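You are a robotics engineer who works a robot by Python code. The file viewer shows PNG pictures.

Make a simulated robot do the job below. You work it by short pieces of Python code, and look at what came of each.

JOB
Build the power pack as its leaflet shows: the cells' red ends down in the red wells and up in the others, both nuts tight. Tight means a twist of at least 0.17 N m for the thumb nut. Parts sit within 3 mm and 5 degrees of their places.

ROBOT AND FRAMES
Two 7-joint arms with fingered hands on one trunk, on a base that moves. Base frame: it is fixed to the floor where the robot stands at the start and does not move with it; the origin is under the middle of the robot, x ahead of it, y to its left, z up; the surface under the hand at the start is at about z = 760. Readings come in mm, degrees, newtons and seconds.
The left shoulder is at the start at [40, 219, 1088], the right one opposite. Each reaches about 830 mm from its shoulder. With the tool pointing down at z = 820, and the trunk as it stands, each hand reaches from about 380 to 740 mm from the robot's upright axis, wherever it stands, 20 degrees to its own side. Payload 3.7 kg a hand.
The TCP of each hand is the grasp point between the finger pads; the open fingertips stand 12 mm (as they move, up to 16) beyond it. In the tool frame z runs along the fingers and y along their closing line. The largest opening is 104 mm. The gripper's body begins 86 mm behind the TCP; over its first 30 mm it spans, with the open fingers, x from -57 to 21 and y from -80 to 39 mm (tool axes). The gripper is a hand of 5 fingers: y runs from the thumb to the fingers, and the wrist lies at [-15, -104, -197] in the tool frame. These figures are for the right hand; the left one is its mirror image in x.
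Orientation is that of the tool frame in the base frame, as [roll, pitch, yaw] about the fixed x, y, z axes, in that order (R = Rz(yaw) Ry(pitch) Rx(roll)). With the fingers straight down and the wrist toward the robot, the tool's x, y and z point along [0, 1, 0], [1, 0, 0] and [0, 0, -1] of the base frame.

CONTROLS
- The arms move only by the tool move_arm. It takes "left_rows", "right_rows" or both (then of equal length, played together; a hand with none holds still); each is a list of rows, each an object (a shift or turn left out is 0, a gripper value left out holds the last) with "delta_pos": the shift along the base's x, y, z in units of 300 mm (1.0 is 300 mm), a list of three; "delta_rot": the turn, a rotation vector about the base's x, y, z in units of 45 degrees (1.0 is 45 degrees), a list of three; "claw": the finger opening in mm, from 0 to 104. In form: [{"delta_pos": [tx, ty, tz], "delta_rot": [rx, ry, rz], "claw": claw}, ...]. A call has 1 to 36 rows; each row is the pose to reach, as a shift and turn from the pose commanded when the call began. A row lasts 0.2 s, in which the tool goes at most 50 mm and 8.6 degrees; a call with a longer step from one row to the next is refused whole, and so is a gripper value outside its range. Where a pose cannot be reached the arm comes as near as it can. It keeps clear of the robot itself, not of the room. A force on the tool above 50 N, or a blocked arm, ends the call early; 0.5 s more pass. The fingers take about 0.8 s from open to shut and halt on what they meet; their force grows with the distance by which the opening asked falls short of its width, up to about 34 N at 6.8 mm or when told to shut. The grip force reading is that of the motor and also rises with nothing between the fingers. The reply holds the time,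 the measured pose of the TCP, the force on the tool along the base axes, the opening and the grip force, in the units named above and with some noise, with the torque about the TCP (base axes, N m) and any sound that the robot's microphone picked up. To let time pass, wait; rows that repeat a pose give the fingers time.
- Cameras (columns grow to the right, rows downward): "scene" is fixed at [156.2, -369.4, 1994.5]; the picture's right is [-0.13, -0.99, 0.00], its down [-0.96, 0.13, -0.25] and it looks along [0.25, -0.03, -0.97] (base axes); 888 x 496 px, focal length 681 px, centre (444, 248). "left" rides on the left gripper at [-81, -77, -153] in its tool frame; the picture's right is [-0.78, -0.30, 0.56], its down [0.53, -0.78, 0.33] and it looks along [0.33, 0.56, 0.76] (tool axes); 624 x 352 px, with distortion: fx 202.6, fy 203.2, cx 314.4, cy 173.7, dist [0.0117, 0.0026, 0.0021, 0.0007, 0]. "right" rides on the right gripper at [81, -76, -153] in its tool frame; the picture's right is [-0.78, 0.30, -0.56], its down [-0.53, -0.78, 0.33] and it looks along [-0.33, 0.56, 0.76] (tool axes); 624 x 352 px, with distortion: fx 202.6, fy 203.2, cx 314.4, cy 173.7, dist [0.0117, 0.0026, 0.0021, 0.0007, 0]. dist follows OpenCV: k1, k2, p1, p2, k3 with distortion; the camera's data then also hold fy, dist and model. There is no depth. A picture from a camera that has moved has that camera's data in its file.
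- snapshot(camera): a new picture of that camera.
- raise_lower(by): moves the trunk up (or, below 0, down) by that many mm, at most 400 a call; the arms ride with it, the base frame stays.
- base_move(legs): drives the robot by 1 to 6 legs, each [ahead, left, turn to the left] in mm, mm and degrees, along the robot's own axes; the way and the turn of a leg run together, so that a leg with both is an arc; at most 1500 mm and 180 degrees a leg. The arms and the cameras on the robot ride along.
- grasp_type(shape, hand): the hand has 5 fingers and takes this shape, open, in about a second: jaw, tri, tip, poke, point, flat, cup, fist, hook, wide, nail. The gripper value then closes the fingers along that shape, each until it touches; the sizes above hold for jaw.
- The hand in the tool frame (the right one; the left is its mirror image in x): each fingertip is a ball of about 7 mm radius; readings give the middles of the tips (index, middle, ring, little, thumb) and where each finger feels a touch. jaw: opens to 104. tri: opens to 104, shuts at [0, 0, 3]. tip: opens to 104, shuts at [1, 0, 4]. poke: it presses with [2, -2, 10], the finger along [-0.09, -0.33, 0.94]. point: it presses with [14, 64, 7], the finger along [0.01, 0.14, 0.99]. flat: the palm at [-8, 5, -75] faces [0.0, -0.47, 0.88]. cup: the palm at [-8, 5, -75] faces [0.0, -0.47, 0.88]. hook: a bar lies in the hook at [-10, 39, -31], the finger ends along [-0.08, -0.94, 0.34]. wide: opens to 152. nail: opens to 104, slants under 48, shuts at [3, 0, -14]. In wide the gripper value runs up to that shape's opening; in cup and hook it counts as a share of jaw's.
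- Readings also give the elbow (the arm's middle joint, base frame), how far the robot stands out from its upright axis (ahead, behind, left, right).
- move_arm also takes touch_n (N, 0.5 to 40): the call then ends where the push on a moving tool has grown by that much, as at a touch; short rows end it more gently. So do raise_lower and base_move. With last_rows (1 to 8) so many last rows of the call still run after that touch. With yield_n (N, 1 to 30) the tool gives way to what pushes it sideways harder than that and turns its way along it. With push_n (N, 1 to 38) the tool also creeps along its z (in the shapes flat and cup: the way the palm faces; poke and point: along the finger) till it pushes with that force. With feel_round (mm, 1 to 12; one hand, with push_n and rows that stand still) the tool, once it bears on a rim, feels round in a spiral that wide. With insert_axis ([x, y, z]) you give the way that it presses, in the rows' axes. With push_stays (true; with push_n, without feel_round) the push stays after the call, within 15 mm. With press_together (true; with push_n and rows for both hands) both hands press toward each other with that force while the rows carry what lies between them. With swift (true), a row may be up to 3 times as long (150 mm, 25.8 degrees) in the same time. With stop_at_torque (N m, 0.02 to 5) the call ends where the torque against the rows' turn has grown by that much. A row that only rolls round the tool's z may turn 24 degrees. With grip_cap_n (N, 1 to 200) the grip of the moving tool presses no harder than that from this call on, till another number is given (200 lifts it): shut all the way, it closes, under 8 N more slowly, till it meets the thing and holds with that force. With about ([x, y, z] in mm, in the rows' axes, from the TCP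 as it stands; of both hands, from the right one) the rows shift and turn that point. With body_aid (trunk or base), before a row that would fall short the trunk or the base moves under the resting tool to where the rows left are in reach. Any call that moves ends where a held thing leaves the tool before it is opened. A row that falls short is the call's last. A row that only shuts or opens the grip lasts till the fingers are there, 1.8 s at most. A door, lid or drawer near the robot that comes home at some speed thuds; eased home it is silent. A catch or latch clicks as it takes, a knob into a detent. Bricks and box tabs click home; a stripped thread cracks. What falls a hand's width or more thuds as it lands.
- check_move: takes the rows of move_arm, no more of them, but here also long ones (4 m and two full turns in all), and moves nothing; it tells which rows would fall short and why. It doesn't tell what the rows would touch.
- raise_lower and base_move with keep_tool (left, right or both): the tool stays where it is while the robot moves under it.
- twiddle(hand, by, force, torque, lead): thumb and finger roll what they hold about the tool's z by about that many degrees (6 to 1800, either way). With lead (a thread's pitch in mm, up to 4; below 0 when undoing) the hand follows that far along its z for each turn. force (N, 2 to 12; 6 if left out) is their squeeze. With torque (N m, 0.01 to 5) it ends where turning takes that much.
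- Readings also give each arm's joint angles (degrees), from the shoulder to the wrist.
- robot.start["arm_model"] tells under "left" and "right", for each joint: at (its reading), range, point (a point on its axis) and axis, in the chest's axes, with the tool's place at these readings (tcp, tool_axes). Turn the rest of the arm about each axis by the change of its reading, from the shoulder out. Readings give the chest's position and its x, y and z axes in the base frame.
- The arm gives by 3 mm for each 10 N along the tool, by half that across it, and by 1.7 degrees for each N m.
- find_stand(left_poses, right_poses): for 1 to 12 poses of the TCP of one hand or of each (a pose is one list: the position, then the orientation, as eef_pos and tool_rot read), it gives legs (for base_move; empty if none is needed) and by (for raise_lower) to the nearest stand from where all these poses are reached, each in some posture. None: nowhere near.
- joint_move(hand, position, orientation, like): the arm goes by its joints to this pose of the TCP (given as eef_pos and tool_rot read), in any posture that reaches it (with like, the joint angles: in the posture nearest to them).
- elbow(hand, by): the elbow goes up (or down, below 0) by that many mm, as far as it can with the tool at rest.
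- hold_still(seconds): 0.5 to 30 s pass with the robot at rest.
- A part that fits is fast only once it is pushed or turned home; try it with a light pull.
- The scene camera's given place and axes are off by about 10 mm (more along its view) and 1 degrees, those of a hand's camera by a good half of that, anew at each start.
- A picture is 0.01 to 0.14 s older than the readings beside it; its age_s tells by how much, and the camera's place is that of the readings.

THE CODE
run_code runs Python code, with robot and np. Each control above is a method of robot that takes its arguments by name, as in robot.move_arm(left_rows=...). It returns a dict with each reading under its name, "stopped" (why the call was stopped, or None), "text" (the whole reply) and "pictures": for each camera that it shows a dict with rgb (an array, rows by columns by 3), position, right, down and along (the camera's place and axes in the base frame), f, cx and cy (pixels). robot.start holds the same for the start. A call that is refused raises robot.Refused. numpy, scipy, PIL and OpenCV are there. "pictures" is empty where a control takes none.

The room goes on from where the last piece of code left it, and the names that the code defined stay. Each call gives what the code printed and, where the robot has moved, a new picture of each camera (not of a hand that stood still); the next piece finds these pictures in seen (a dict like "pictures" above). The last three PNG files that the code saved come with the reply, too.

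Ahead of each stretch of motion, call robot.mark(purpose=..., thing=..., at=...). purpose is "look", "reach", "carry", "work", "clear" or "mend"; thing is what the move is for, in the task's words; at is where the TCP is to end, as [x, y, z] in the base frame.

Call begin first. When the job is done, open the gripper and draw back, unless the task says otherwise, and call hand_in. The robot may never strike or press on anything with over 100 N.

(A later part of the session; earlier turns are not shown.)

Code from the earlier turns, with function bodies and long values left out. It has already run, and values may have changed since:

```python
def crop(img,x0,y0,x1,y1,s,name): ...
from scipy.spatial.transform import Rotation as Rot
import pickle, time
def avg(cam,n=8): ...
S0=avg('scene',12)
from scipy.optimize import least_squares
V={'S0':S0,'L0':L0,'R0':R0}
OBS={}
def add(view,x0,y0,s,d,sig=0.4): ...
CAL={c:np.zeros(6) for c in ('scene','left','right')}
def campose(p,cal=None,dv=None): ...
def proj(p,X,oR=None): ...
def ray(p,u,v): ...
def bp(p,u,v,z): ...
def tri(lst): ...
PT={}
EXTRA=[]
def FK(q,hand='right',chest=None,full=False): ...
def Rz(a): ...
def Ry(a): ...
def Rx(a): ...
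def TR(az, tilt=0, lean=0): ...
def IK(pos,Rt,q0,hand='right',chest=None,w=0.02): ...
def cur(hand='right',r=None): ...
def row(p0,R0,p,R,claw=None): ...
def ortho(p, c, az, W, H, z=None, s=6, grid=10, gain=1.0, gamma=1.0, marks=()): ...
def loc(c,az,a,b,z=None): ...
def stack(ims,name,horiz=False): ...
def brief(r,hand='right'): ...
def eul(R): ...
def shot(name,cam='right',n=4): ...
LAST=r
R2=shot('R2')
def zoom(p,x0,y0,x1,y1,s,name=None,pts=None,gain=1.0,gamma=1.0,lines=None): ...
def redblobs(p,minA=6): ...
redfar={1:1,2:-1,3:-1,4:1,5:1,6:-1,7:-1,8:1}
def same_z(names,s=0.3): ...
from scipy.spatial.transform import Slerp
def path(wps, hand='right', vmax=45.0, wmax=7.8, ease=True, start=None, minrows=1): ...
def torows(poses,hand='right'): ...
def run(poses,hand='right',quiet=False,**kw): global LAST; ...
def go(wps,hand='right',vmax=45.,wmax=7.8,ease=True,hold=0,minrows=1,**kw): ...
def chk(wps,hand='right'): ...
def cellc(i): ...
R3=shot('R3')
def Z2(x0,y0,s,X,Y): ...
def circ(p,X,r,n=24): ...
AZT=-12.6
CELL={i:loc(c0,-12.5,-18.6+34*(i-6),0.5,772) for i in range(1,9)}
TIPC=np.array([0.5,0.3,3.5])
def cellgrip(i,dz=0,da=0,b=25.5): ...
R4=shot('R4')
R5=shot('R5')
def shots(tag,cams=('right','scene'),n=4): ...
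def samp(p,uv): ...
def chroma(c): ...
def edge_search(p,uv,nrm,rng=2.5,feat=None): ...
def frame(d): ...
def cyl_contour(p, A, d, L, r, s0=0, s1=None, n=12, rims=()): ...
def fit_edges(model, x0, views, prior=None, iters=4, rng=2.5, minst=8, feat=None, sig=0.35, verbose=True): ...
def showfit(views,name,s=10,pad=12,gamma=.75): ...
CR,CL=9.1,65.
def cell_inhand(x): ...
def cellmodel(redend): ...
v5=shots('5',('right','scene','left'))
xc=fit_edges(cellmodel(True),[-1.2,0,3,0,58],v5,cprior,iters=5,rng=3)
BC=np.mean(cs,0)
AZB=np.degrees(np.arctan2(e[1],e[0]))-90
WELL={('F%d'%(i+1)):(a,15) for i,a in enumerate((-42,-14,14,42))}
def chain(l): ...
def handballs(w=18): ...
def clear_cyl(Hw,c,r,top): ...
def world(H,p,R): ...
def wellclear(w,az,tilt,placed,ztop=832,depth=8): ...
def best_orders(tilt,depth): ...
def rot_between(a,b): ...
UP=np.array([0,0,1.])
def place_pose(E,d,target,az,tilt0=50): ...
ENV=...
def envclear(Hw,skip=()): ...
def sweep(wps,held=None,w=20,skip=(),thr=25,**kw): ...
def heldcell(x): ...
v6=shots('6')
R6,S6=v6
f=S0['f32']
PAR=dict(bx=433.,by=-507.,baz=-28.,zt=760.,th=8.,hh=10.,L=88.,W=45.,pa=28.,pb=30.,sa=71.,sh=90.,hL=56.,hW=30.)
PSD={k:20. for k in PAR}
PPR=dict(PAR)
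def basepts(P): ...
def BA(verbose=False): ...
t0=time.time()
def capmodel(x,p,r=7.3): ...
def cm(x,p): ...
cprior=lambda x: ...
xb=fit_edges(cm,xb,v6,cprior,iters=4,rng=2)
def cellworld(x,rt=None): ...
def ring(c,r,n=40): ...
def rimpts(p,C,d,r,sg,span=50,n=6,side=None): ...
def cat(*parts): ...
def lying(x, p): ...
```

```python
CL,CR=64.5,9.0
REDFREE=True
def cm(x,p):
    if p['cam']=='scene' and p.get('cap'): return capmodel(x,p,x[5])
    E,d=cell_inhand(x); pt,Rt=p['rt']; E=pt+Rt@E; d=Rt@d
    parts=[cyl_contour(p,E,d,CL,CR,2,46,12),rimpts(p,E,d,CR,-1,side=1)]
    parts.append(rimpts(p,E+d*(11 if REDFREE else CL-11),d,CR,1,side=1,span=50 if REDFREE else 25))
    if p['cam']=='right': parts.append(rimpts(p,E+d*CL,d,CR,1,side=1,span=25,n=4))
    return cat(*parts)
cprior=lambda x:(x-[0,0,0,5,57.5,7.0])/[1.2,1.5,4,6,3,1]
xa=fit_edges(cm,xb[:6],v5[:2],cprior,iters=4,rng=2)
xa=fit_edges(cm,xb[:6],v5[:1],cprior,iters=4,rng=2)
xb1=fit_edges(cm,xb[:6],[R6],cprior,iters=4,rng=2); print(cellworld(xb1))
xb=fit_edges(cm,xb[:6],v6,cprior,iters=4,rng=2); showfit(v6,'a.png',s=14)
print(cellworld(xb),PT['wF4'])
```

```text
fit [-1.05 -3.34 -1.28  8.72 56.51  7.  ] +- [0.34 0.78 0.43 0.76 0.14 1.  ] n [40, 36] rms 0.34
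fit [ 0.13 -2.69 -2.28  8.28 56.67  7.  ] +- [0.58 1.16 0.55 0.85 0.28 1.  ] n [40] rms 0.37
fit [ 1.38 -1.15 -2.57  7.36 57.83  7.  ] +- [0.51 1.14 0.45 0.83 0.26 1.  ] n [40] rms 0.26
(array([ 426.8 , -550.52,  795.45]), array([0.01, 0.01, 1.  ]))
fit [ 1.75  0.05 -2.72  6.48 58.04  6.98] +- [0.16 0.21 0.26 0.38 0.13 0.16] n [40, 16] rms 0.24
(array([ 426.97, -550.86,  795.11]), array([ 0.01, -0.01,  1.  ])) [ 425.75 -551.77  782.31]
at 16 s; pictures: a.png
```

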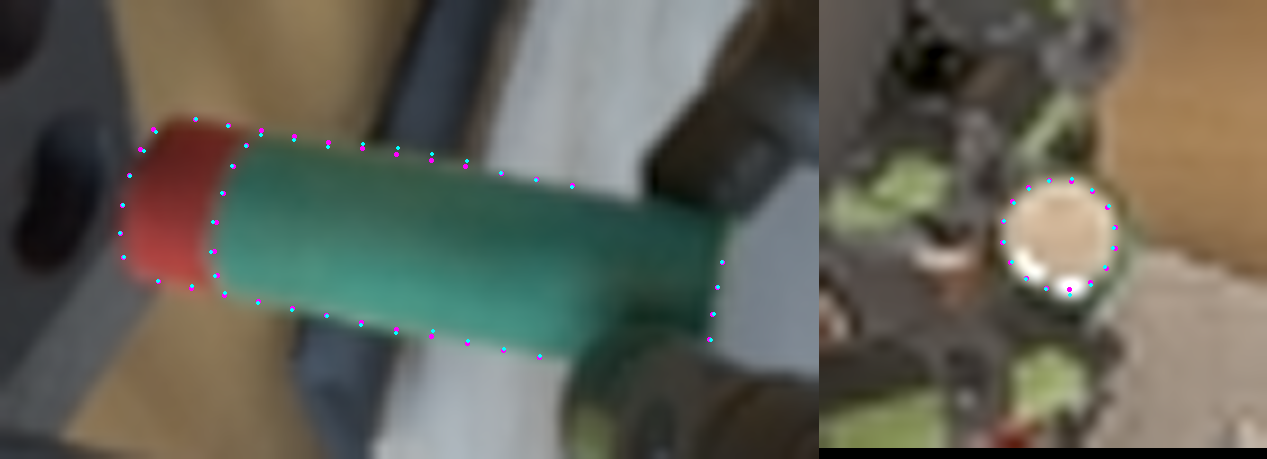

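```python
def circle_pts(C,r,n=16,t0=0,t1=360,inward=False):
    t=np.radians(np.linspace(t0,t1,n+1)[:-1]); e=np.c_[np.cos(t),np.sin(t),0*t]; return C+r*e,np.tile(C,(n,1))+(2*r*e if inward else 0),np.cross(UP,e)
def wellsmodel(ws):
    return lambda x,p:cat(*[circle_pts(PT['w'+w]+[x[0],x[1],0],x[2],20) for w in ws])
xw=fit_edges(wellsmodel(['F3','F4','N3','N4']),[0,0,9.7],[R6],None,iters=3,rng=1.5,minst=5); showfit([R6],'a.png')
W=PT['wF4']+[xw[0],xw[1],0]
Eb,db=cellworld(xb); Eb=Eb+[0,.1,0]; p,R=cur()
Rn=rot_between(db,UP)@R; Et=R.T@(Eb-p)
def at(z,W=W): return np.r_[W[:2],z]-Rn@Et
robot.mark(purpose="carry",thing="cell 6 into the red well",at=at(773.5).tolist())
r=run([(at(z),Rn,None) for z in (790,786,784.5,783,781.5,780,778,776,774.5,773)],touch_n=2)
print('cell bottom now',cur()[0]+cur()[1]@Et)
v7=shots('7'); zoom(v7[0],220,160,360,280,10,'b.png',gamma=.55)
```

```text
fit [-0.05 -0.27  9.25] +- [0.06 0.09 0.05] n [80] rms 0.22
t 18.9 stopped: stopped in row 10 (right hand): the force on the tool changed by as much as was asked; the commanded pose now lies on the row's line, as far along as the tool got | pos [425.0, -549.2, 833.1] rot [176.2, 48.0, 77.5] F [0.4, 0.1, 1.1] T [-0.02, -0.03, 0.01] w 10.3 gf 18.2
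  q [56.4, 82.8, -76.6, 114.9, 16.2, -79.0, 43.1] tips [1.2, 10.9, 3.8] [-0.3, -14.5, 3.7] chest [3.3, -1.7, 1087.4]
  >> right_touch: [[1.4, 7.9, 4.4], -, -, -, [0.3, -9.1, 3.6]]
  >> right joints allow a turn about the tool's z of: [50.0, -220.0]
  >> stopped in row 10 (right hand): the force on the tool changed by as much as was asked; the commanded pose now lies on the row's line, as far along as the tool got
cell bottom now [ 426.37 -551.22  772.42]
at 19 s; pictures: scene, right, a.png, b.png
```

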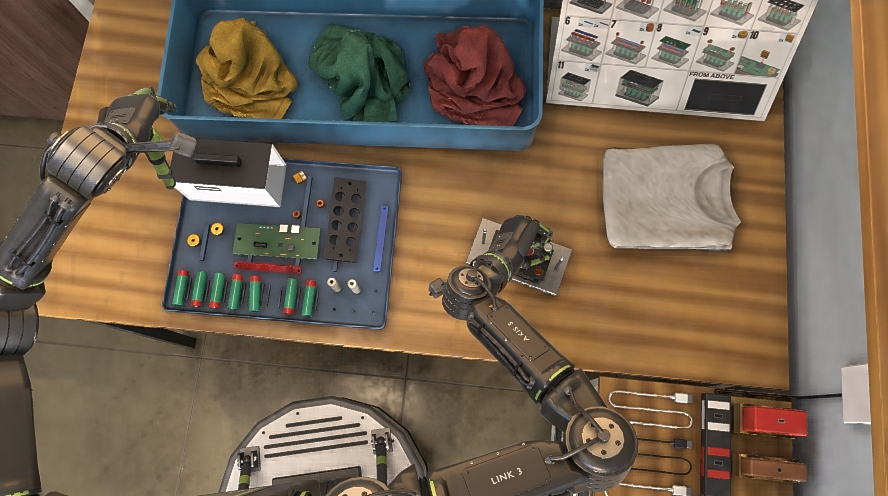

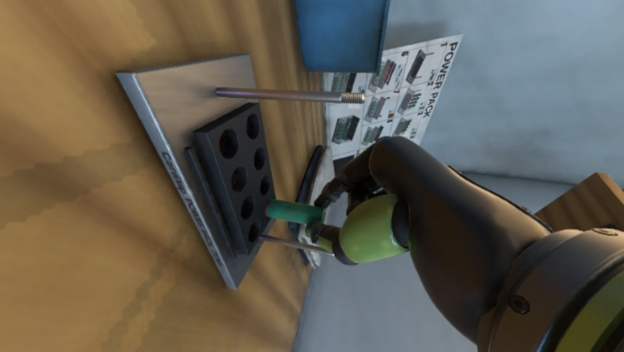

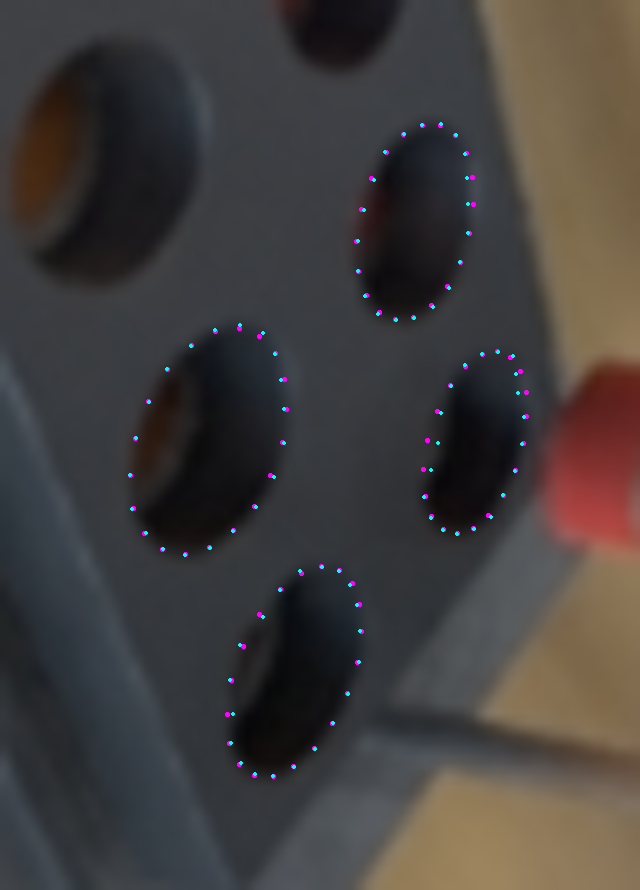

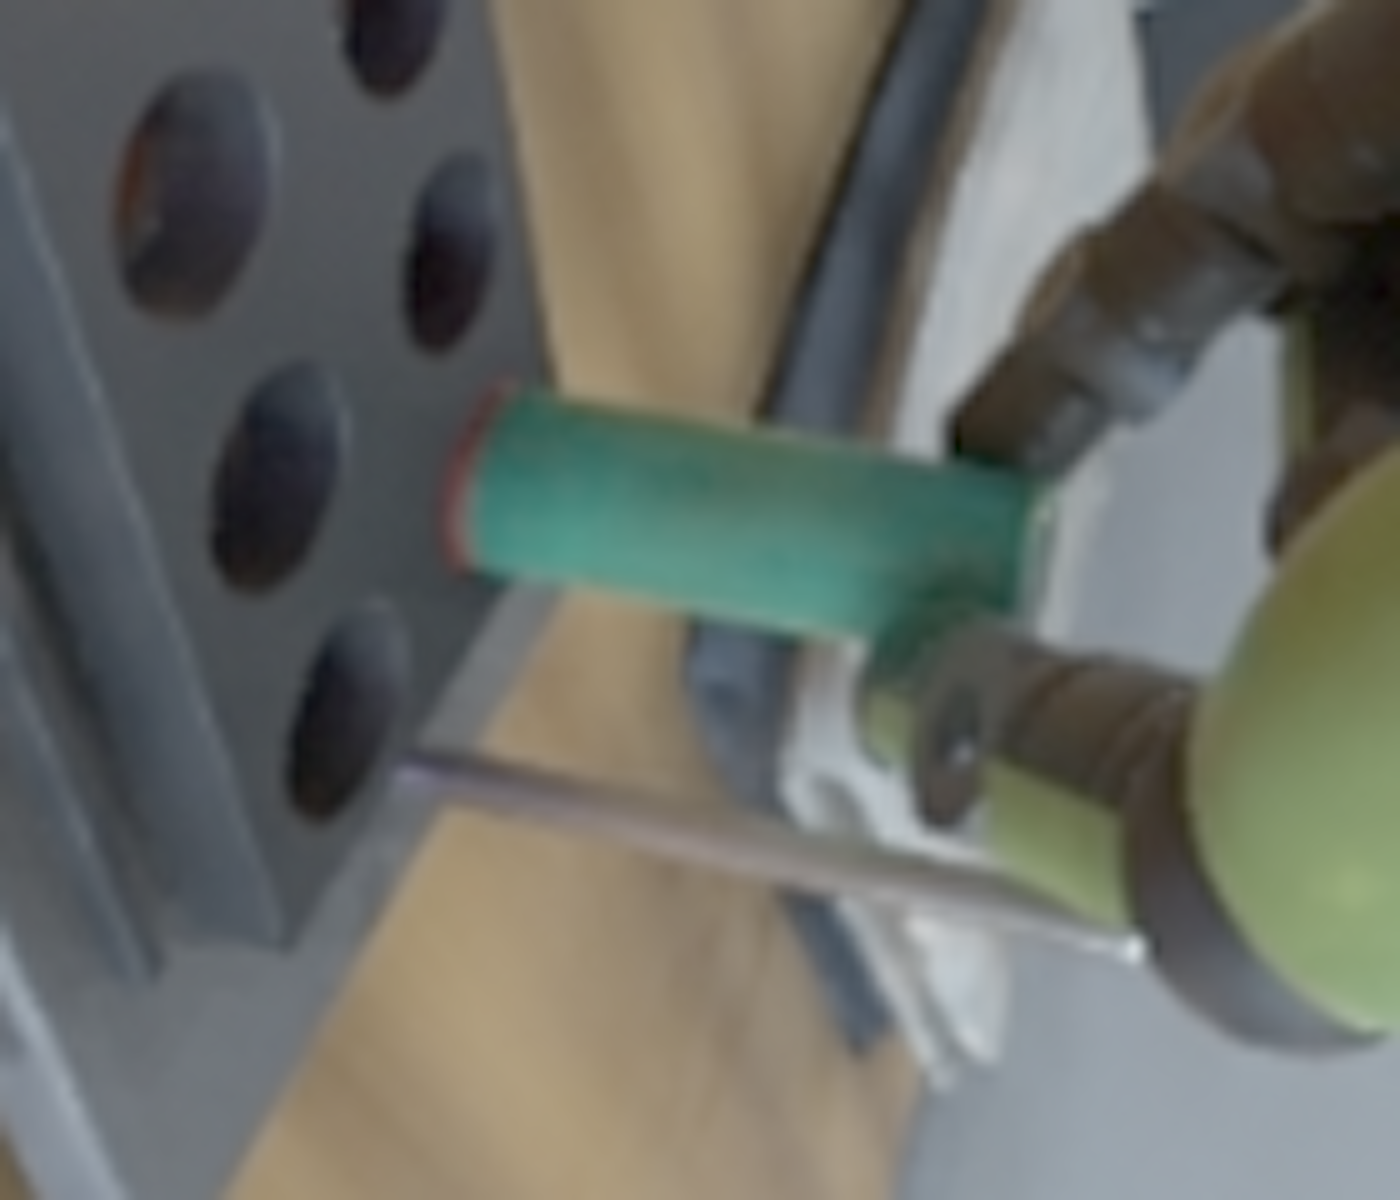

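```python
BC=np.array([PAR['bx'],PAR['by'],0]); AZB=PAR['baz']
ENV.update(tubeA=('c',PT['tubeA'],8,823),tubeB=('c',PT['tubeB'],8,823),studL=('c',PT['studL'],3,864),studR=('c',PT['studR'],3,864),holder=('b',BC,AZB,56,30,782.5),
  cover=('b',(PT['cvTNR']+PT['cvTFL'])/2,-12.7,88,44,872),handle=('b',(PT['cvTNR']+PT['cvTFL'])/2,-12.7,42,8,897),table=('b',np.array([600,-450,0.]),-12.5,650,310,764),tray=('b',np.array([530,-70,0.]),-12.5,215,150,784))
ENV['F4']=('c',PT['wF4'],9,837.5)
ZC=774.5; AZT=-12.8
def fitlying(i,views,x0=None,show=None):
    sg=redfar[i]
    def m(x,p):
        c=loc(CELL[i],AZT,x[0],x[1],ZC); d=loc([0,0,0],x[2],0,sg); A=c-d*CL/2
        return cat(cyl_contour(p,A,d,CL,CR,3,CL-3,14),rimpts(p,A,d,CR,-1),rimpts(p,A+d*CL,d,CR,1),rimpts(p,A+d*(CL-11),d,CR,1,side=1))
    x=fit_edges(m,[1,1,AZT] if x0 is None else x0,views,None,iters=5,rng=2)
    if show: showfit(views,show)
    return loc(CELL[i],AZT,x[0],x[1],ZC),x[2]
c7,az7=fitlying(7,[R5]); c7s,_=fitlying(7,[v7[1]]); c8s,_=fitlying(8,[v7[1]]); print(c7,c7s)
def grip_pose(c,az,tilt=-35,da=-1.0,dz=0.4,b=25.0):
    R=TR(az+90,tilt); return loc(c,az,da,b)+[0,0,dz]-R@(TIPC*[1,0,1]),R
def to_tray(g,Rg,claw=20,up=20):
    p,R=cur(); sl=Slerp([0,1],Rot.from_matrix([R,Rg]))
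    return [(p+[0,0,22],R,24),(np.r_[p[:2]+(g-p)[:2]*.13,895],sl(.1).as_matrix(),24),(np.r_[p[:2]+(g-p)[:2]*.8,875],sl(.85).as_matrix(),claw),(g+[0,0,up],Rg,claw)]
g,Rg=grip_pose(c7,az7); wps=to_tray(g,Rg); sweep(wps,w=23,skip=('tray',)); t=chk(wps)
```

```text
fit [  0.74   0.99 -12.58] +- [0.07 0.11 0.23] n [46] rms 0.24
fit [  1.04   1.38 -12.22] +- [0.14 0.22 0.45] n [46] rms 0.32
fit [  0.47   1.33 -13.37] +- [0.16 0.19 0.51] n [46] rms 0.36
[413.69 -84.33 774.5 ] [414.01 -84.71 774.5 ]
clear {'studR': (10.0, 0.01), 'F4': (1.6, 0.01), 'studL': (23.0, 0.27), 'tubeA': (15.1, 0.9), 'table': (22.5, 1.0)} rows 18
every row is in reach
at 19 s; pictures: scene
```

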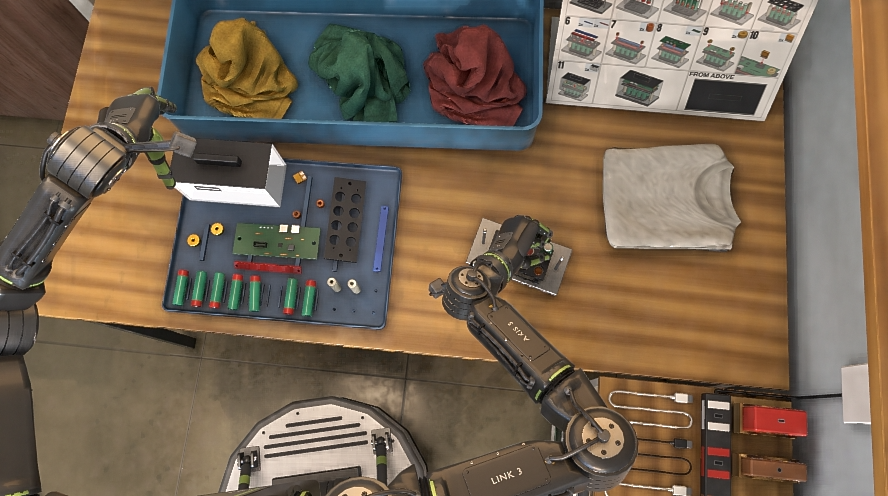

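```python
def leave(wps,open_to=24,first=(4,),**kw):
    p,R=cur(); ps=[(p,R,open_to)]+[(p+[0,0,h],R,open_to) for h in first]+path(wps,start=(p+[0,0,first[-1]],R))
    return run(ps,**kw)
def descend(g,Rg,claw,touch=3,step=5,**kw):
    p,R=cur(); n=max(2,int(np.ceil((p[2]-g[2])/step))); sl=Slerp([0,1],Rot.from_matrix([R,Rg])); ps=[]
    for k in range(1,n+1):
        f=min(1,k/max(1,n//2)); ps.append((np.r_[p[:2]+(g-p)[:2]*f,p[2]+(g[2]-p[2])*k/n],sl(f).as_matrix(),claw))
    return run(ps,touch_n=touch,**kw)
robot.mark(purpose="reach",thing="cell 7",at=g.tolist())
r=leave(wps)
r=descend(g,Rg,20); print(g)
R8=shots('8',('right',))[0]; zoom(R8,230,160,380,290,9,'a.png',gamma=.7)
```

```text
t 23.8 stopped: None | pos [438.7, -90.5, 799.0] rot [-179.6, -34.6, 167.0] F [0.8, 0.3, -0.5] T [0.06, 0.02, -0.01] w 19.2 gf 0.0
  q [60.2, 32.2, -63.6, 73.6, 111.4, -82.7, -32.7] tips [0.6, 15.6, 4.0] [0.4, -17.5, 2.4] chest [3.4, -0.6, 1087.0]
  >> right joints allow a turn about the tool's z of: [190.0, -50.0]
t 25.3 stopped: None | pos [442.7, -88.0, 777.2] rot [179.8, -35.2, 167.3] F [0.3, -1.3, 0.9] T [-0.03, 0.03, -0.01] w 19.3 gf 0.0
  q [58.4, 30.7, -63.7, 70.4, 110.9, -82.0, -35.5] tips [0.6, 15.6, 4.0] [-0.4, -19.3, 2.9] chest [3.4, -0.8, 1087.0]
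  >> right_touch: [-, -, -, -, [-0.6, -12.2, 4.3]]
  >> right joints allow a turn about the tool's z of: [190.0, -50.0]
[440.67 -89.32 777.48]
at 25 s; pictures: scene, right, a.png
```

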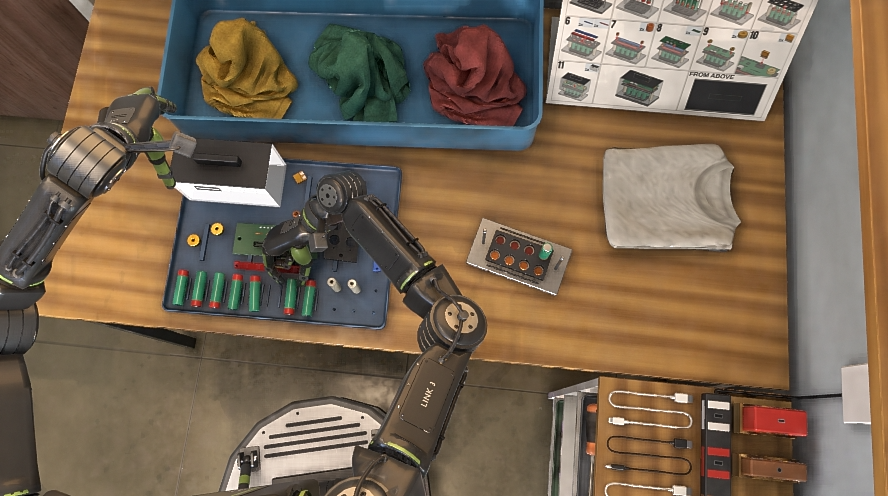

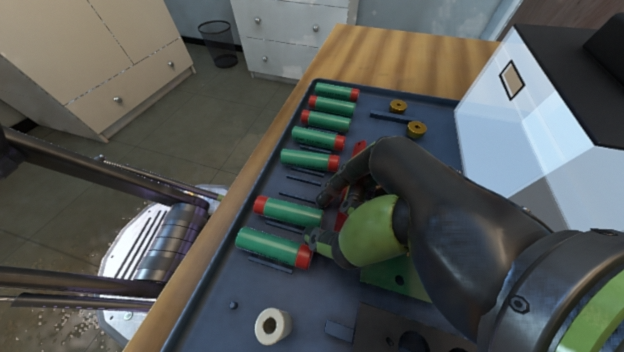

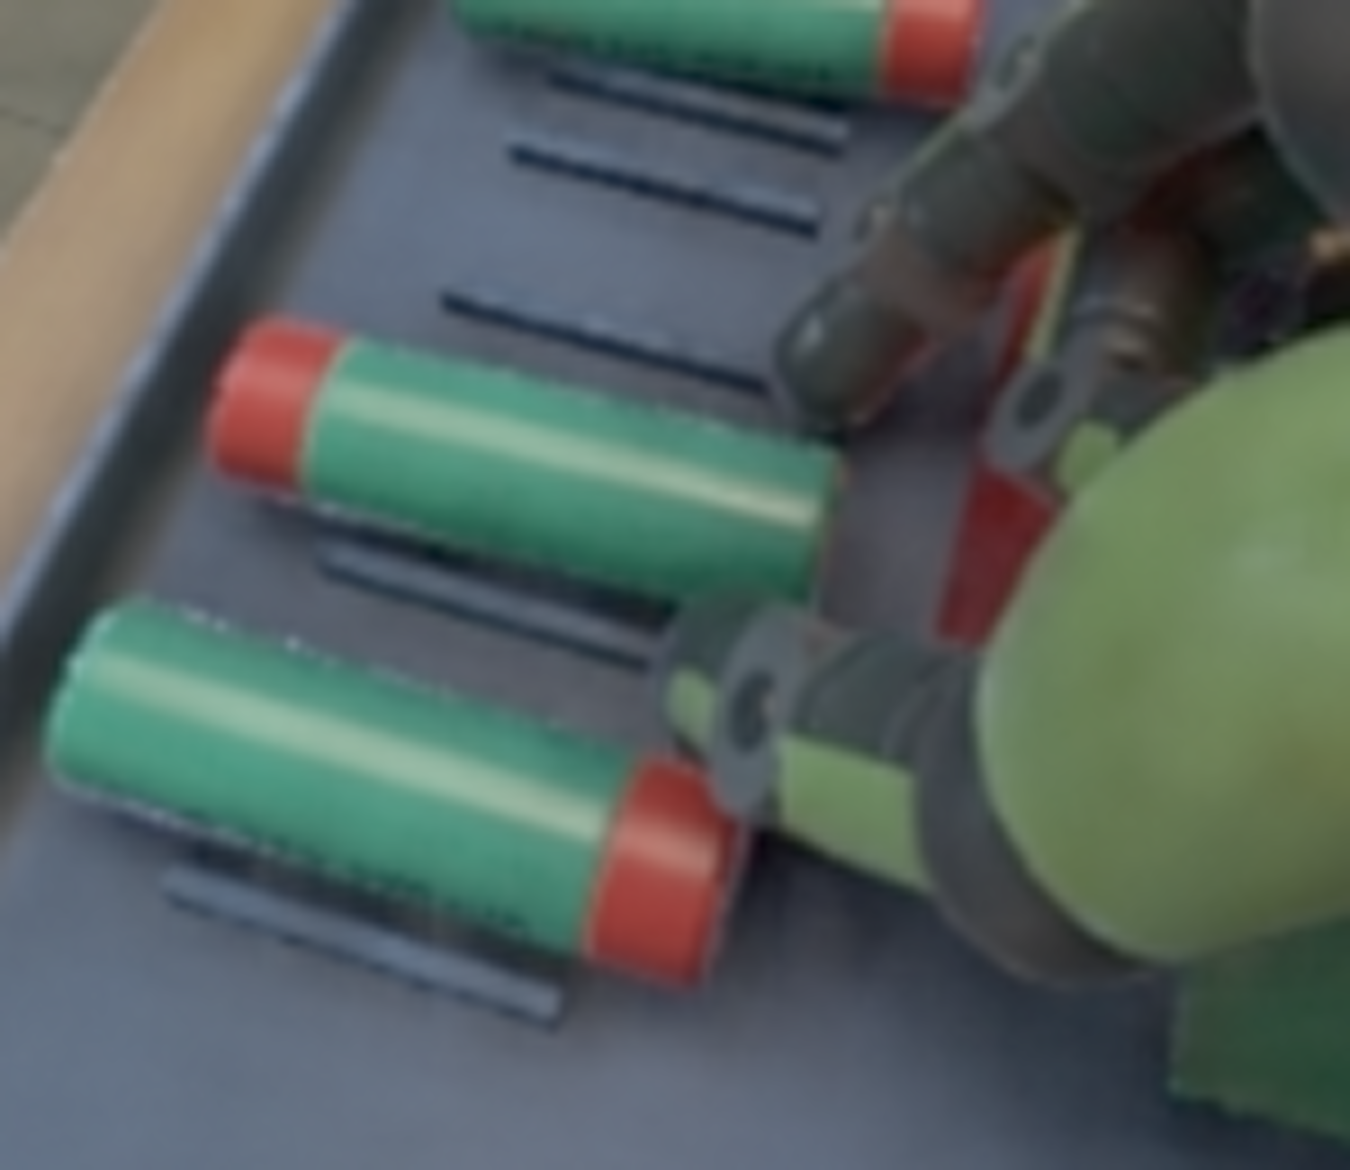

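```python
def camR(p):
    R=np.array([p['right'],p['down'],p['along']]).T; U,_,Wt=np.linalg.svd(R); return U@Wt
MT={}
for h,lst in (('right',['R2','R3','R4','R5','R6','R7','R8']),('left',['L1','L2','L5'])):
    A=[];B=[]
    for n in lst:
        p=V[n]; pt,Rt=p['tool']; A.append(Rt.T@(p['position']-pt)); B.append(Rt.T@camR(p))
    Rm=Rot.from_matrix(B).mean()
    for n,a,b in zip(lst,A,B): print(n,a,np.degrees((Rot.from_matrix(b)*Rm.inv()).as_rotvec()))
    MT[h]=(np.median(A,0),Rm.as_matrix())
p=robot.start['pictures']['right']; pt,Rt=cur('right',robot.start); print('start',Rt.T@(p['position']-pt))
```

```text
R2 [  78.55  -76.86 -152.62] [ 0.06 -0.02 -0.04]
R3 [  80.38  -77.04 -153.01] [-0.11  0.09 -0.04]
R4 [  82.19  -76.25 -152.61] [-0.   -0.02  0.07]
R5 [  81.3   -75.8  -151.89] [-0.09 -0.1   0.05]
R6 [  82.27  -74.46 -152.1 ] [0.15 0.03 0.01]
R7 [  81.86  -76.27 -152.95] [ 0.01  0.07 -0.05]
R8 [  82.09  -76.85 -151.51] [-0.01 -0.05  0.01]
L1 [ -81.73  -77.47 -153.71] [ 0.    0.01 -0.  ]
L2 [ -81.63  -77.47 -153.71] [-0.  0. -0.]
L5 [ -81.63  -77.47 -153.71] [ 0.   -0.01  0.  ]
start [  83.8  -75.9 -153. ]
at 25 s; pictures: none, as the robot has not moved
```

```python
p=LAST['pictures']['right']; pt,Rt=cur(); print('reply',p['position'],Rt.T@(p['position']-pt),'later',R8['position'])
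# resect each close view on the fixed cell 8 (free shift), to see how steady the cameras' own places are
for v in (R2,R3,R4,R5,R8):
    dv=v.pop('dv',None)
    x=fit_edges(lambda x,p:lying(np.r_[x[0],x[1],ZC,x[2],64.5,9,11],p),[1,1,AZT],[v],None,iters=4,rng=2.5,verbose=False)
    pt,Rt=v['tool']; e=v['position']-pt-Rt@np.array([81,-76,-153.]); print(x,'camera minus reading, in a,b,z:',np.array([-(Rz(AZT).T@e)[1],(Rz(AZT).T@e)[0],e[2]]))
    if dv is not None: v['dv']=dv
```

```text
Traceback (most recent call last):
  File "code33", line 2, in <module>
    p=LAST['pictures']['right']; pt,Rt=cur(); print('reply',p['position'],Rt.T@(p['position']-pt),'later',R8['position'])
      ~~~~~~~~~~~~~~~~^^^^^^^^^
KeyError: 'right'
at 25 s; pictures: none, as the robot has not moved
```

```python
print(LAST['pictures'].keys(), seen.keys()); pt,Rt=cur()
if 'right' in seen: print('seen',seen['right']['position'])
print('R8',R8['position'],'now',robot.snapshot(camera='right')['pictures']['right']['position'],pt+Rt@np.array([81,-76,-153.]))
for v in (R2,R3,R4,R5,R8):
    dv=v.pop('dv',None)
    x=fit_edges(lambda x,p:lying(np.r_[x[0],x[1],ZC,x[2],64.5,9,11],p),[1,1,AZT],[v],None,iters=4,rng=2.5,verbose=False)
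    pt,Rt=v['tool']; e=v['position']-pt-Rt@np.array([81,-76,-153.]); print(x,'camera minus reading, in a,b,z:',np.array([-(Rz(AZT).T@e)[1],(Rz(AZT).T@e)[0],e[2]]))
    if dv is not None: v['dv']=dv
```

```text
dict_keys([]) dict_keys(['scene', 'right', 'left'])
seen [ 445.3 -167.9  948.1]
R8 [ 445.3 -167.9  948.1] now [ 445.3 -167.9  948.1] [ 447.19 -167.47  948.7 ]
[  1.21   1.57 -14.84] camera minus reading, in a,b,z: [ 0.84  1.79 -1.73]
[  1.79   0.87 -12.97] camera minus reading, in a,b,z: [ 1.03  0.52 -0.34]
[  0.86   0.45 -12.1 ] camera minus reading, in a,b,z: [ 0.26 -1.2   0.36]
[  0.53   0.99 -13.5 ] camera minus reading, in a,b,z: [-0.19 -0.88 -0.74]
[  1.6    1.22 -12.6 ] camera minus reading, in a,b,z: [ 0.84 -1.75 -0.6 ]
at 25 s; pictures: none, as the robot has not moved
```

```python
R7=V['R7']
def standmodel(x,p):
    d=np.array(x[:3])
    return cat(*[circle_pts(PT['w'+w]+d,9.3,20) for w in ['F1','F2','F3','N1','N2','N3','N4']],cyl_contour(p,PT['studLb']+d,UP,90,2.9,5,75,12))
for v in (R6,R7):
    dv=v.pop('dv',None)
    x=fit_edges(standmodel,[0,0,0],[v],None,iters=5,rng=2.5,minst=5)
    pt,Rt=v['tool']; print('  camera minus reading',v['position']-pt-Rt@np.array([81,-76,-153.]))
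    if dv is not None: v['dv']=dv
showfit([R6,R7],'a.png')
```

```text
fit [-0.17  0.09  0.38] +- [0.07 0.1  0.09] n [164] rms 0.21
  camera minus reading [ 1.6  -0.09 -1.5 ]
fit [-0.42  0.48  0.18] +- [0.08 0.1  0.08] n [163] rms 0.25
  camera minus reading [-0.14  0.57 -0.69]
at 25 s; pictures: a.png
```

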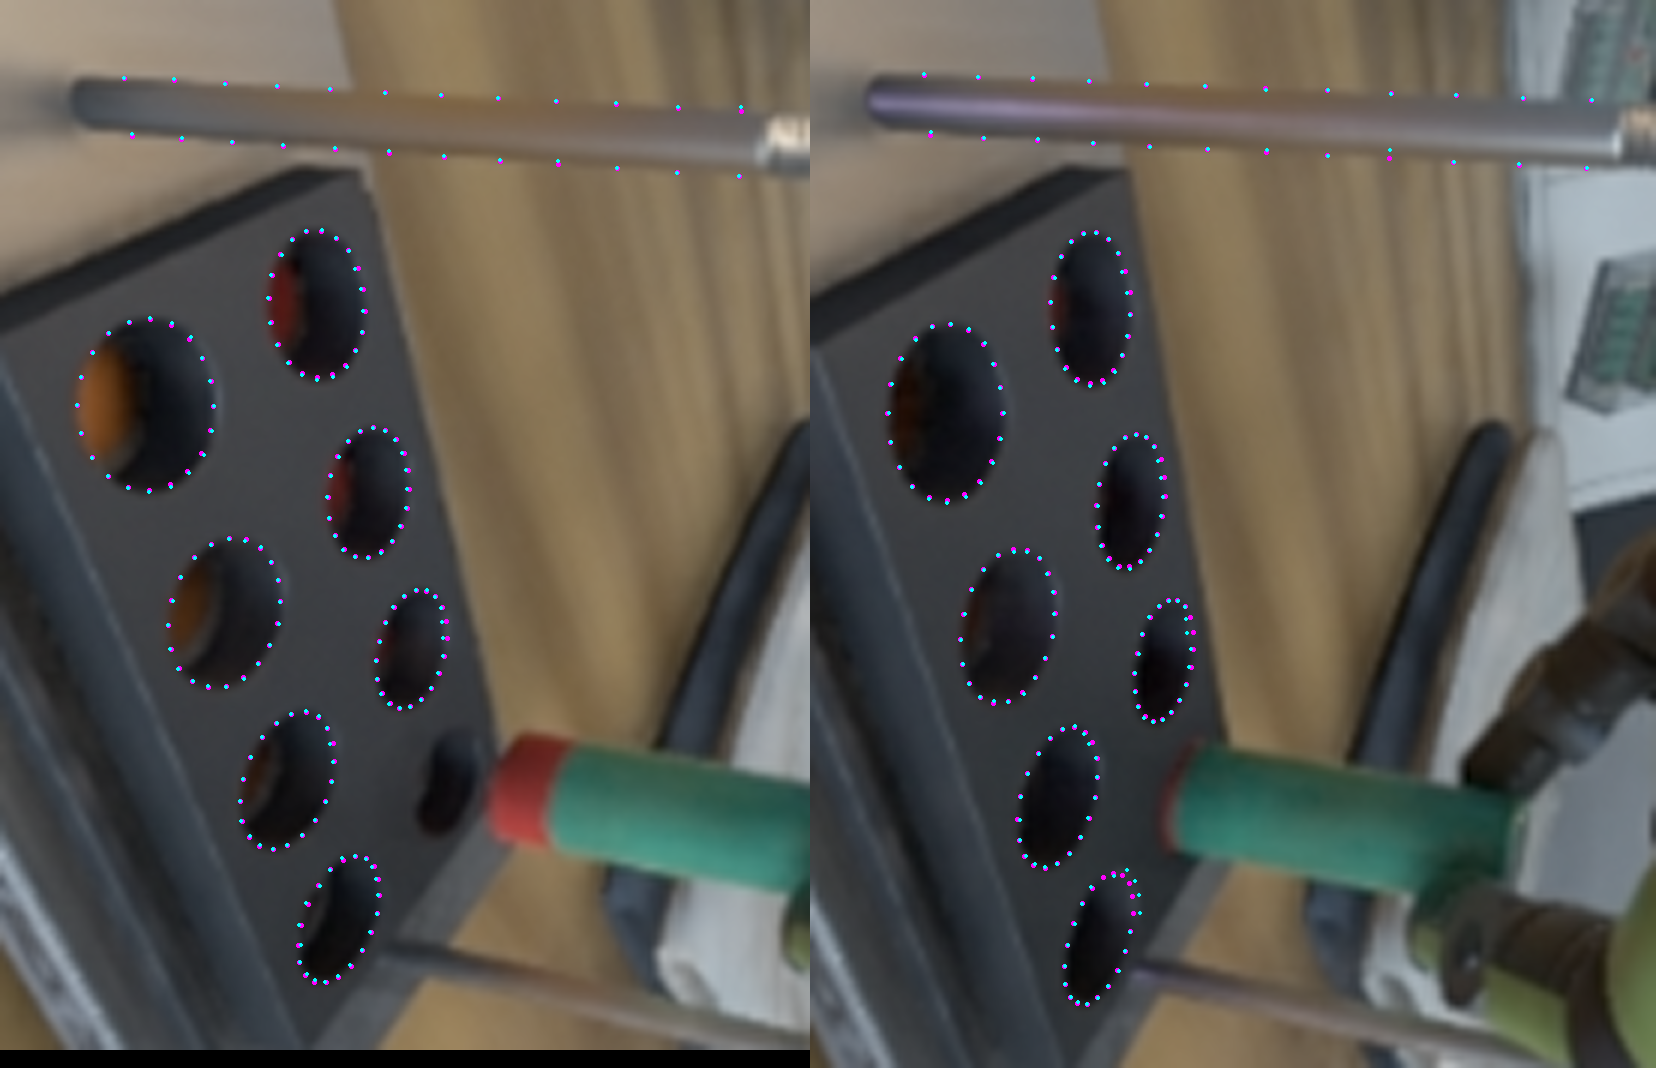

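```python
MT['right']=(np.array([81.2,-76.2,-152.7]),MT['right'][1]); MT['left']=(np.array([-81.3,-77.2,-153.3]),MT['left'][1])
def tool_from(p):
    m,Rm=MT[p['cam']]; R=camR(p)@Rm.T; return np.array(p['position'])-R@m,R
_C={}
def cur(hand='right',r=None):
    key=(hand,id(LAST),LAST.get('time_s'))
    if key not in _C:
        p=dict(robot.snapshot(camera=hand)['pictures'][hand]); p['cam']=hand; _C[key]=tool_from(p)
    a,b=_C[key]; return a.copy(),b.copy()
for t in '567':
    rt=tool_from(V['R'+t])
    for c in 'RSL':
        if c+t in V: V[c+t]['rt']=rt
cprior=lambda x:(x-[-0.8,0,0,5,57.5,7.0])/[1.,1.5,4,6,3,1]
xa=fit_edges(cm,xb[:6]-[2,0,0,0,0,0],v5[:1],cprior,iters=4,rng=2)
xb=fit_edges(cm,xb[:6]-[2,0,0,0,0,0],v6,cprior,iters=4,rng=2); print(cellworld(xb,R6['rt']))
V['S7']['cap']=True
x7=fit_edges(lambda x,p:cm(x,p) if p['cam']=='scene' else tuple(a[np.r_[2:12,14:24,30:40]] for a in cm(x,p)),xb,v7,cprior,iters=4,rng=2); print(cellworld(x7,R7['rt']),cellworld(xb,R7['rt']))
print(cur())
```

```text
fit [-0.42 -3.07 -2.4   8.02 56.56  7.  ] +- [0.55 1.12 0.54 0.84 0.27 1.  ] n [40] rms 0.37
fit [ 0.37  0.17 -2.62  6.52 56.65  6.98] +- [0.16 0.21 0.26 0.38 0.13 0.16] n [40, 16] rms 0.24
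(array([ 426.98, -550.86,  795.1 ]), array([ 0.01, -0.01,  1.  ]))
fit [ 0.73  0.83 -2.76  6.96 56.86  7.14] +- [0.18 0.22 0.36 0.55 0.15 0.16] n [29, 16] rms 0.24
(array([ 425.2 , -551.59,  772.85]), array([ 0., -0.,  1.])) (array([ 425.16, -550.48,  773.13]), array([ 0.  , -0.01,  1.  ]))
(array([441.36, -88.34, 776.72]), array([[-0.8 ,  0.22, -0.56],
       [ 0.18,  0.98,  0.13],
       [ 0.58,  0.  , -0.82]]))
at 25 s; pictures: none, as the robot has not moved
```

```python
XN=np.array([0,-1,-1,6.5,57,7.0])
def plan_carry(w,az,x=XN,tilt0=50,h=8,bulge=(0,0,0)):
    E,d=cell_inhand(x); pp,Rp=place_pose(E,d,PT['w'+w]+[0,0,h],az,tilt0); p,R=cur(); sl=Slerp([0,1],Rot.from_matrix([R,Rp]))
    mid=np.r_[p[:2]+(pp-p)[:2]*.25,900]+np.array(bulge)
    wps=[(p+[0,0,35],R),(mid,sl(.3).as_matrix()),(np.r_[pp[:2]+(p-pp)[:2]*.12,942],sl(.9).as_matrix()),(pp+[0,0,62],Rp),(pp+[0,0,14],Rp)]
    return wps,pp,Rp
def carry(wps,pp,Rp,shift=(0,0,0),cap=18,tail=(8,3.5,1,0)):
    p,R=cur(); p=p+np.array(shift)
    ps=[(p,R,0),(p+[0,0,4],R,0)]+path(wps,start=(p+[0,0,4],R))+[(pp+[0,0,h],Rp,0) for h in tail]
    return run(ps,grip_cap_n=cap)
wps,pp,Rp=plan_carry('F3',-10); sweep(wps+[(pp,Rp)],heldcell(XN),skip=('tray','table')); t=chk(wps)
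```

```text
clear {'F4': (9.5, 0.93), 'holder': (5.3, 1.0)} rows 18
every row is in reach
at 25 s; pictures: scene
```

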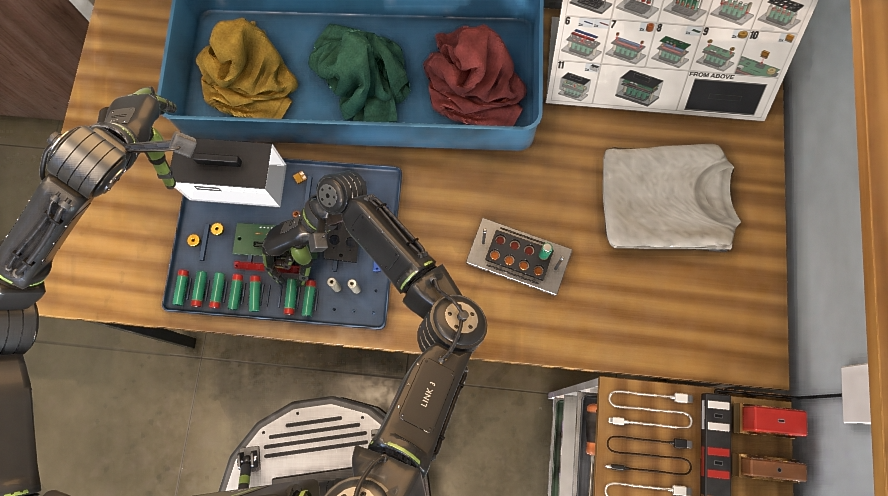

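```python
def grip(shift=(0,0,0),cap=18,claw=0,**kw):
    p,R=cur(); return run([(p+np.array(shift),R,claw)],grip_cap_n=cap,**kw)
def carry(wps,pp,Rp,tail=(8,3.5,1,0)):
    p,R=cur()
    return run([(p+[0,0,4],R,None)]+path(wps,start=(p+[0,0,4],R))+[(pp+[0,0,h],Rp,None) for h in tail])
def shots(tag,cams=('right','scene'),n=4):
    out=[]
    for c in cams:
        p=shot(c[0].upper()+tag,c,n); p['rt']=cur('right'); out.append(p)
    return out
r=grip((-.5,-.5,.3)); assert 7<r['right_width']<16
robot.mark(purpose="carry",thing="cell 7 to a red well",at=pp.tolist())
wps,pp,Rp=plan_carry('F3',-10); r=carry(wps,pp,Rp)
vv=shots('9'); vv[1]['cap']=True
x=fit_edges(cm,XN,vv[:1],cprior,iters=6,rng=5); x=fit_edges(cm,x,vv,cprior,iters=4,rng=2); showfit(vv,'a.png',s=14); print(cellworld(x),PT['wF3'])
```

```text
t 26.6 stopped: None | pos [442.6, -88.4, 776.9] rot [179.7, -35.2, 167.3] F [-0.4, -1.0, -0.2] T [-0.01, 0.02, 0.01] w 11.6 gf 17.9
  q [58.3, 30.7, -63.7, 70.4, 110.9, -82.0, -35.6] tips [2.7, 11.0, 4.2] [-0.6, -16.1, 3.1] chest [3.5, -0.6, 1087.0]
  >> right_touch: [[2.0, 6.1, 3.9], -, -, -, [0.1, -11.6, 2.9]]
  >> right joints allow a turn about the tool's z of: [190.0, -50.0]
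t 31.7 stopped: None | pos [439.4, -525.4, 850.4] rot [179.2, 48.3, 79.4] F [-0.8, 0.1, -0.6] T [0.0, -0.01, -0.03] w 10.3 gf 17.6
  q [60.7, 78.3, -76.4, 114.5, 19.6, -85.0, 39.0] tips [1.6, 9.4, 3.2] [1.3, -16.4, 2.8] chest [2.4, -2.0, 1093.0]
  >> right_touch: [[1.1, 6.4, 4.0], -, -, -, [1.0, -10.5, 3.4]]
  >> right joints allow a turn about the tool's z of: [50.0, -210.0]
fit [-1.53 -0.7   0.88 -0.12 57.63  7.  ] +- [0.49 1.13 0.5  1.03 0.27 1.  ] n [40] rms 0.28
fit [-1.47 -0.57  0.84 -0.23 57.65  7.53] +- [0.18 0.24 0.29 0.46 0.13 0.18] n [40, 16] rms 0.27
(array([ 440.92, -519.76,  790.72]), array([-0.04, -0.12,  0.99])) [ 439.06 -527.12  782.31]
at 32 s; pictures: scene, right, a.png
```

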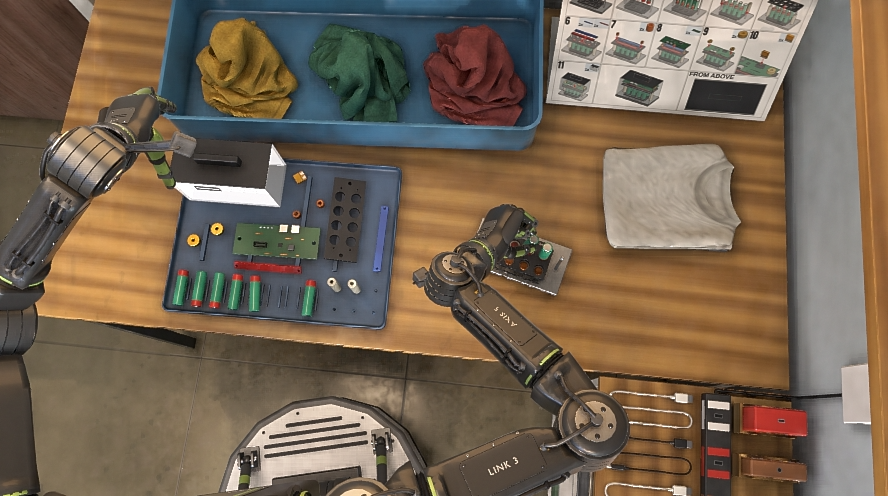

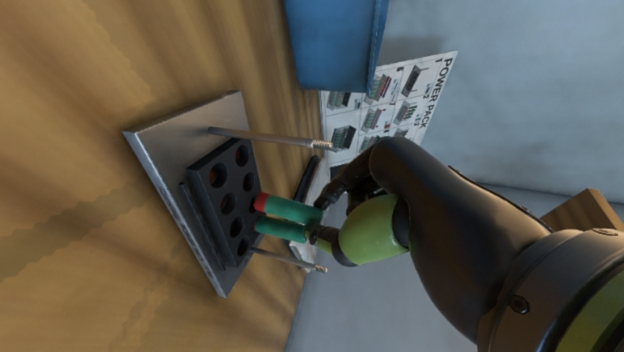

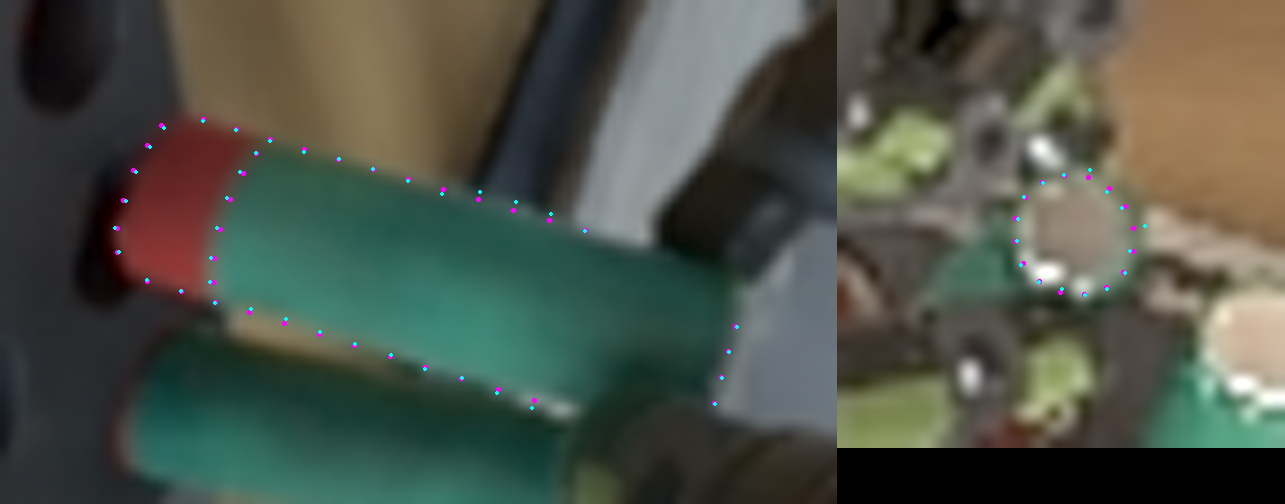

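```python
def basefit(p,ws):
    def m(x,q):
        d=np.array(x[:3]); return cat(*[circle_pts(PT['w'+w]+d,9.3,20) for w in ws])
    return fit_edges(m,[0,0,0],[p],lambda x:x/[.7,.7,.5],iters=3,rng=1.5,minst=5)
def toward(x,W,zs,touch=None,check=True):
    E,d=cell_inhand(x); p,R=cur(); Rn=rot_between(R@d,UP)@R; sl=Slerp([0,1],Rot.from_matrix([R,Rn])); B=p+R@E
    k=2 if np.linalg.norm((W-B)[:2])>2.5 else 1; ps=[]
    for i,z in enumerate(zs):
        f=min(1,(i+1)/k); Ri=sl(f).as_matrix(); ps.append((np.r_[B[:2]+(W-B)[:2]*f,z]-Ri@E,Ri,None))
    if check: print({n:round(float(v),1) for n,v in envclear(world(handballs(20),np.r_[W[:2],773]-Rn@E,Rn),('table','tray')).items() if v<15})
    return run(ps,**({'touch_n':touch} if touch else {}))
def measure(tag,x,cap=True):
    vv=shots(tag); vv[1]['cap']=True
    x=fit_edges(cm,x,vv[:1],cprior,iters=6,rng=5,verbose=False)
    if cap: x=fit_edges(cm,x,vv,cprior,iters=4,rng=2)
    else: x=fit_edges(cm,x,vv[:1],cprior,iters=4,rng=2)
    showfit(vv if cap else vv[:1],'a.png',s=14); print('bottom, axis',cellworld(x)); return x,vv
def insert(x,W):
    z0=cellworld(x)[0][2]; r=toward(x,W,[z for z in (z0-1,783,781.5,780,778,776,774.5,773,772) if z<z0],touch=2,check=False); print('bottom',cellworld(x)[0]); return r
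robot.mark(purpose="carry",thing="cell 7 into the red well",at=(cur()[0]+[0,0,-17]).tolist())
W=PT['wF3']; toward(x,W,[789.5,788,786.5,785.5])
x,vv=measure('10',x); d=basefit(vv[0],['F1','F2','N1','N2','N3']); W=PT['wF3']+d; print(W)
```

```text
{'studL': 0.4, 'F4': 9.9}
t 32.8 stopped: None | pos [440.5, -525.3, 845.7] rot [-179.1, 55.6, 80.7] F [0.1, -0.5, -0.4] T [0.05, -0.01, 0.0] w 10.4 gf 17.8
  q [66.0, 75.0, -85.0, 113.5, 14.9, -90.2, 37.9] tips [1.6, 9.4, 3.2] [1.3, -16.4, 2.8] chest [2.1, -1.1, 1086.9]
  >> right_touch: [[0.8, 5.8, 3.9], -, -, -, [0.8, -10.7, 3.5]]
  >> right joints allow a turn about the tool's z of: [40.0, -200.0]
fit [-1.24  0.73  0.58  0.48 58.12  7.17] +- [0.16 0.21 0.27 0.43 0.12 0.16] n [40, 16] rms 0.22
bottom, axis (array([ 439.26, -528.89,  785.13]), array([0.  , 0.02, 1.  ]))
fit [-0.03  0.03  0.58] +- [0.09 0.27 0.15] n [97] rms 0.24
[ 439.03 -527.09  782.89]
at 33 s; pictures: scene, right, a.png
```

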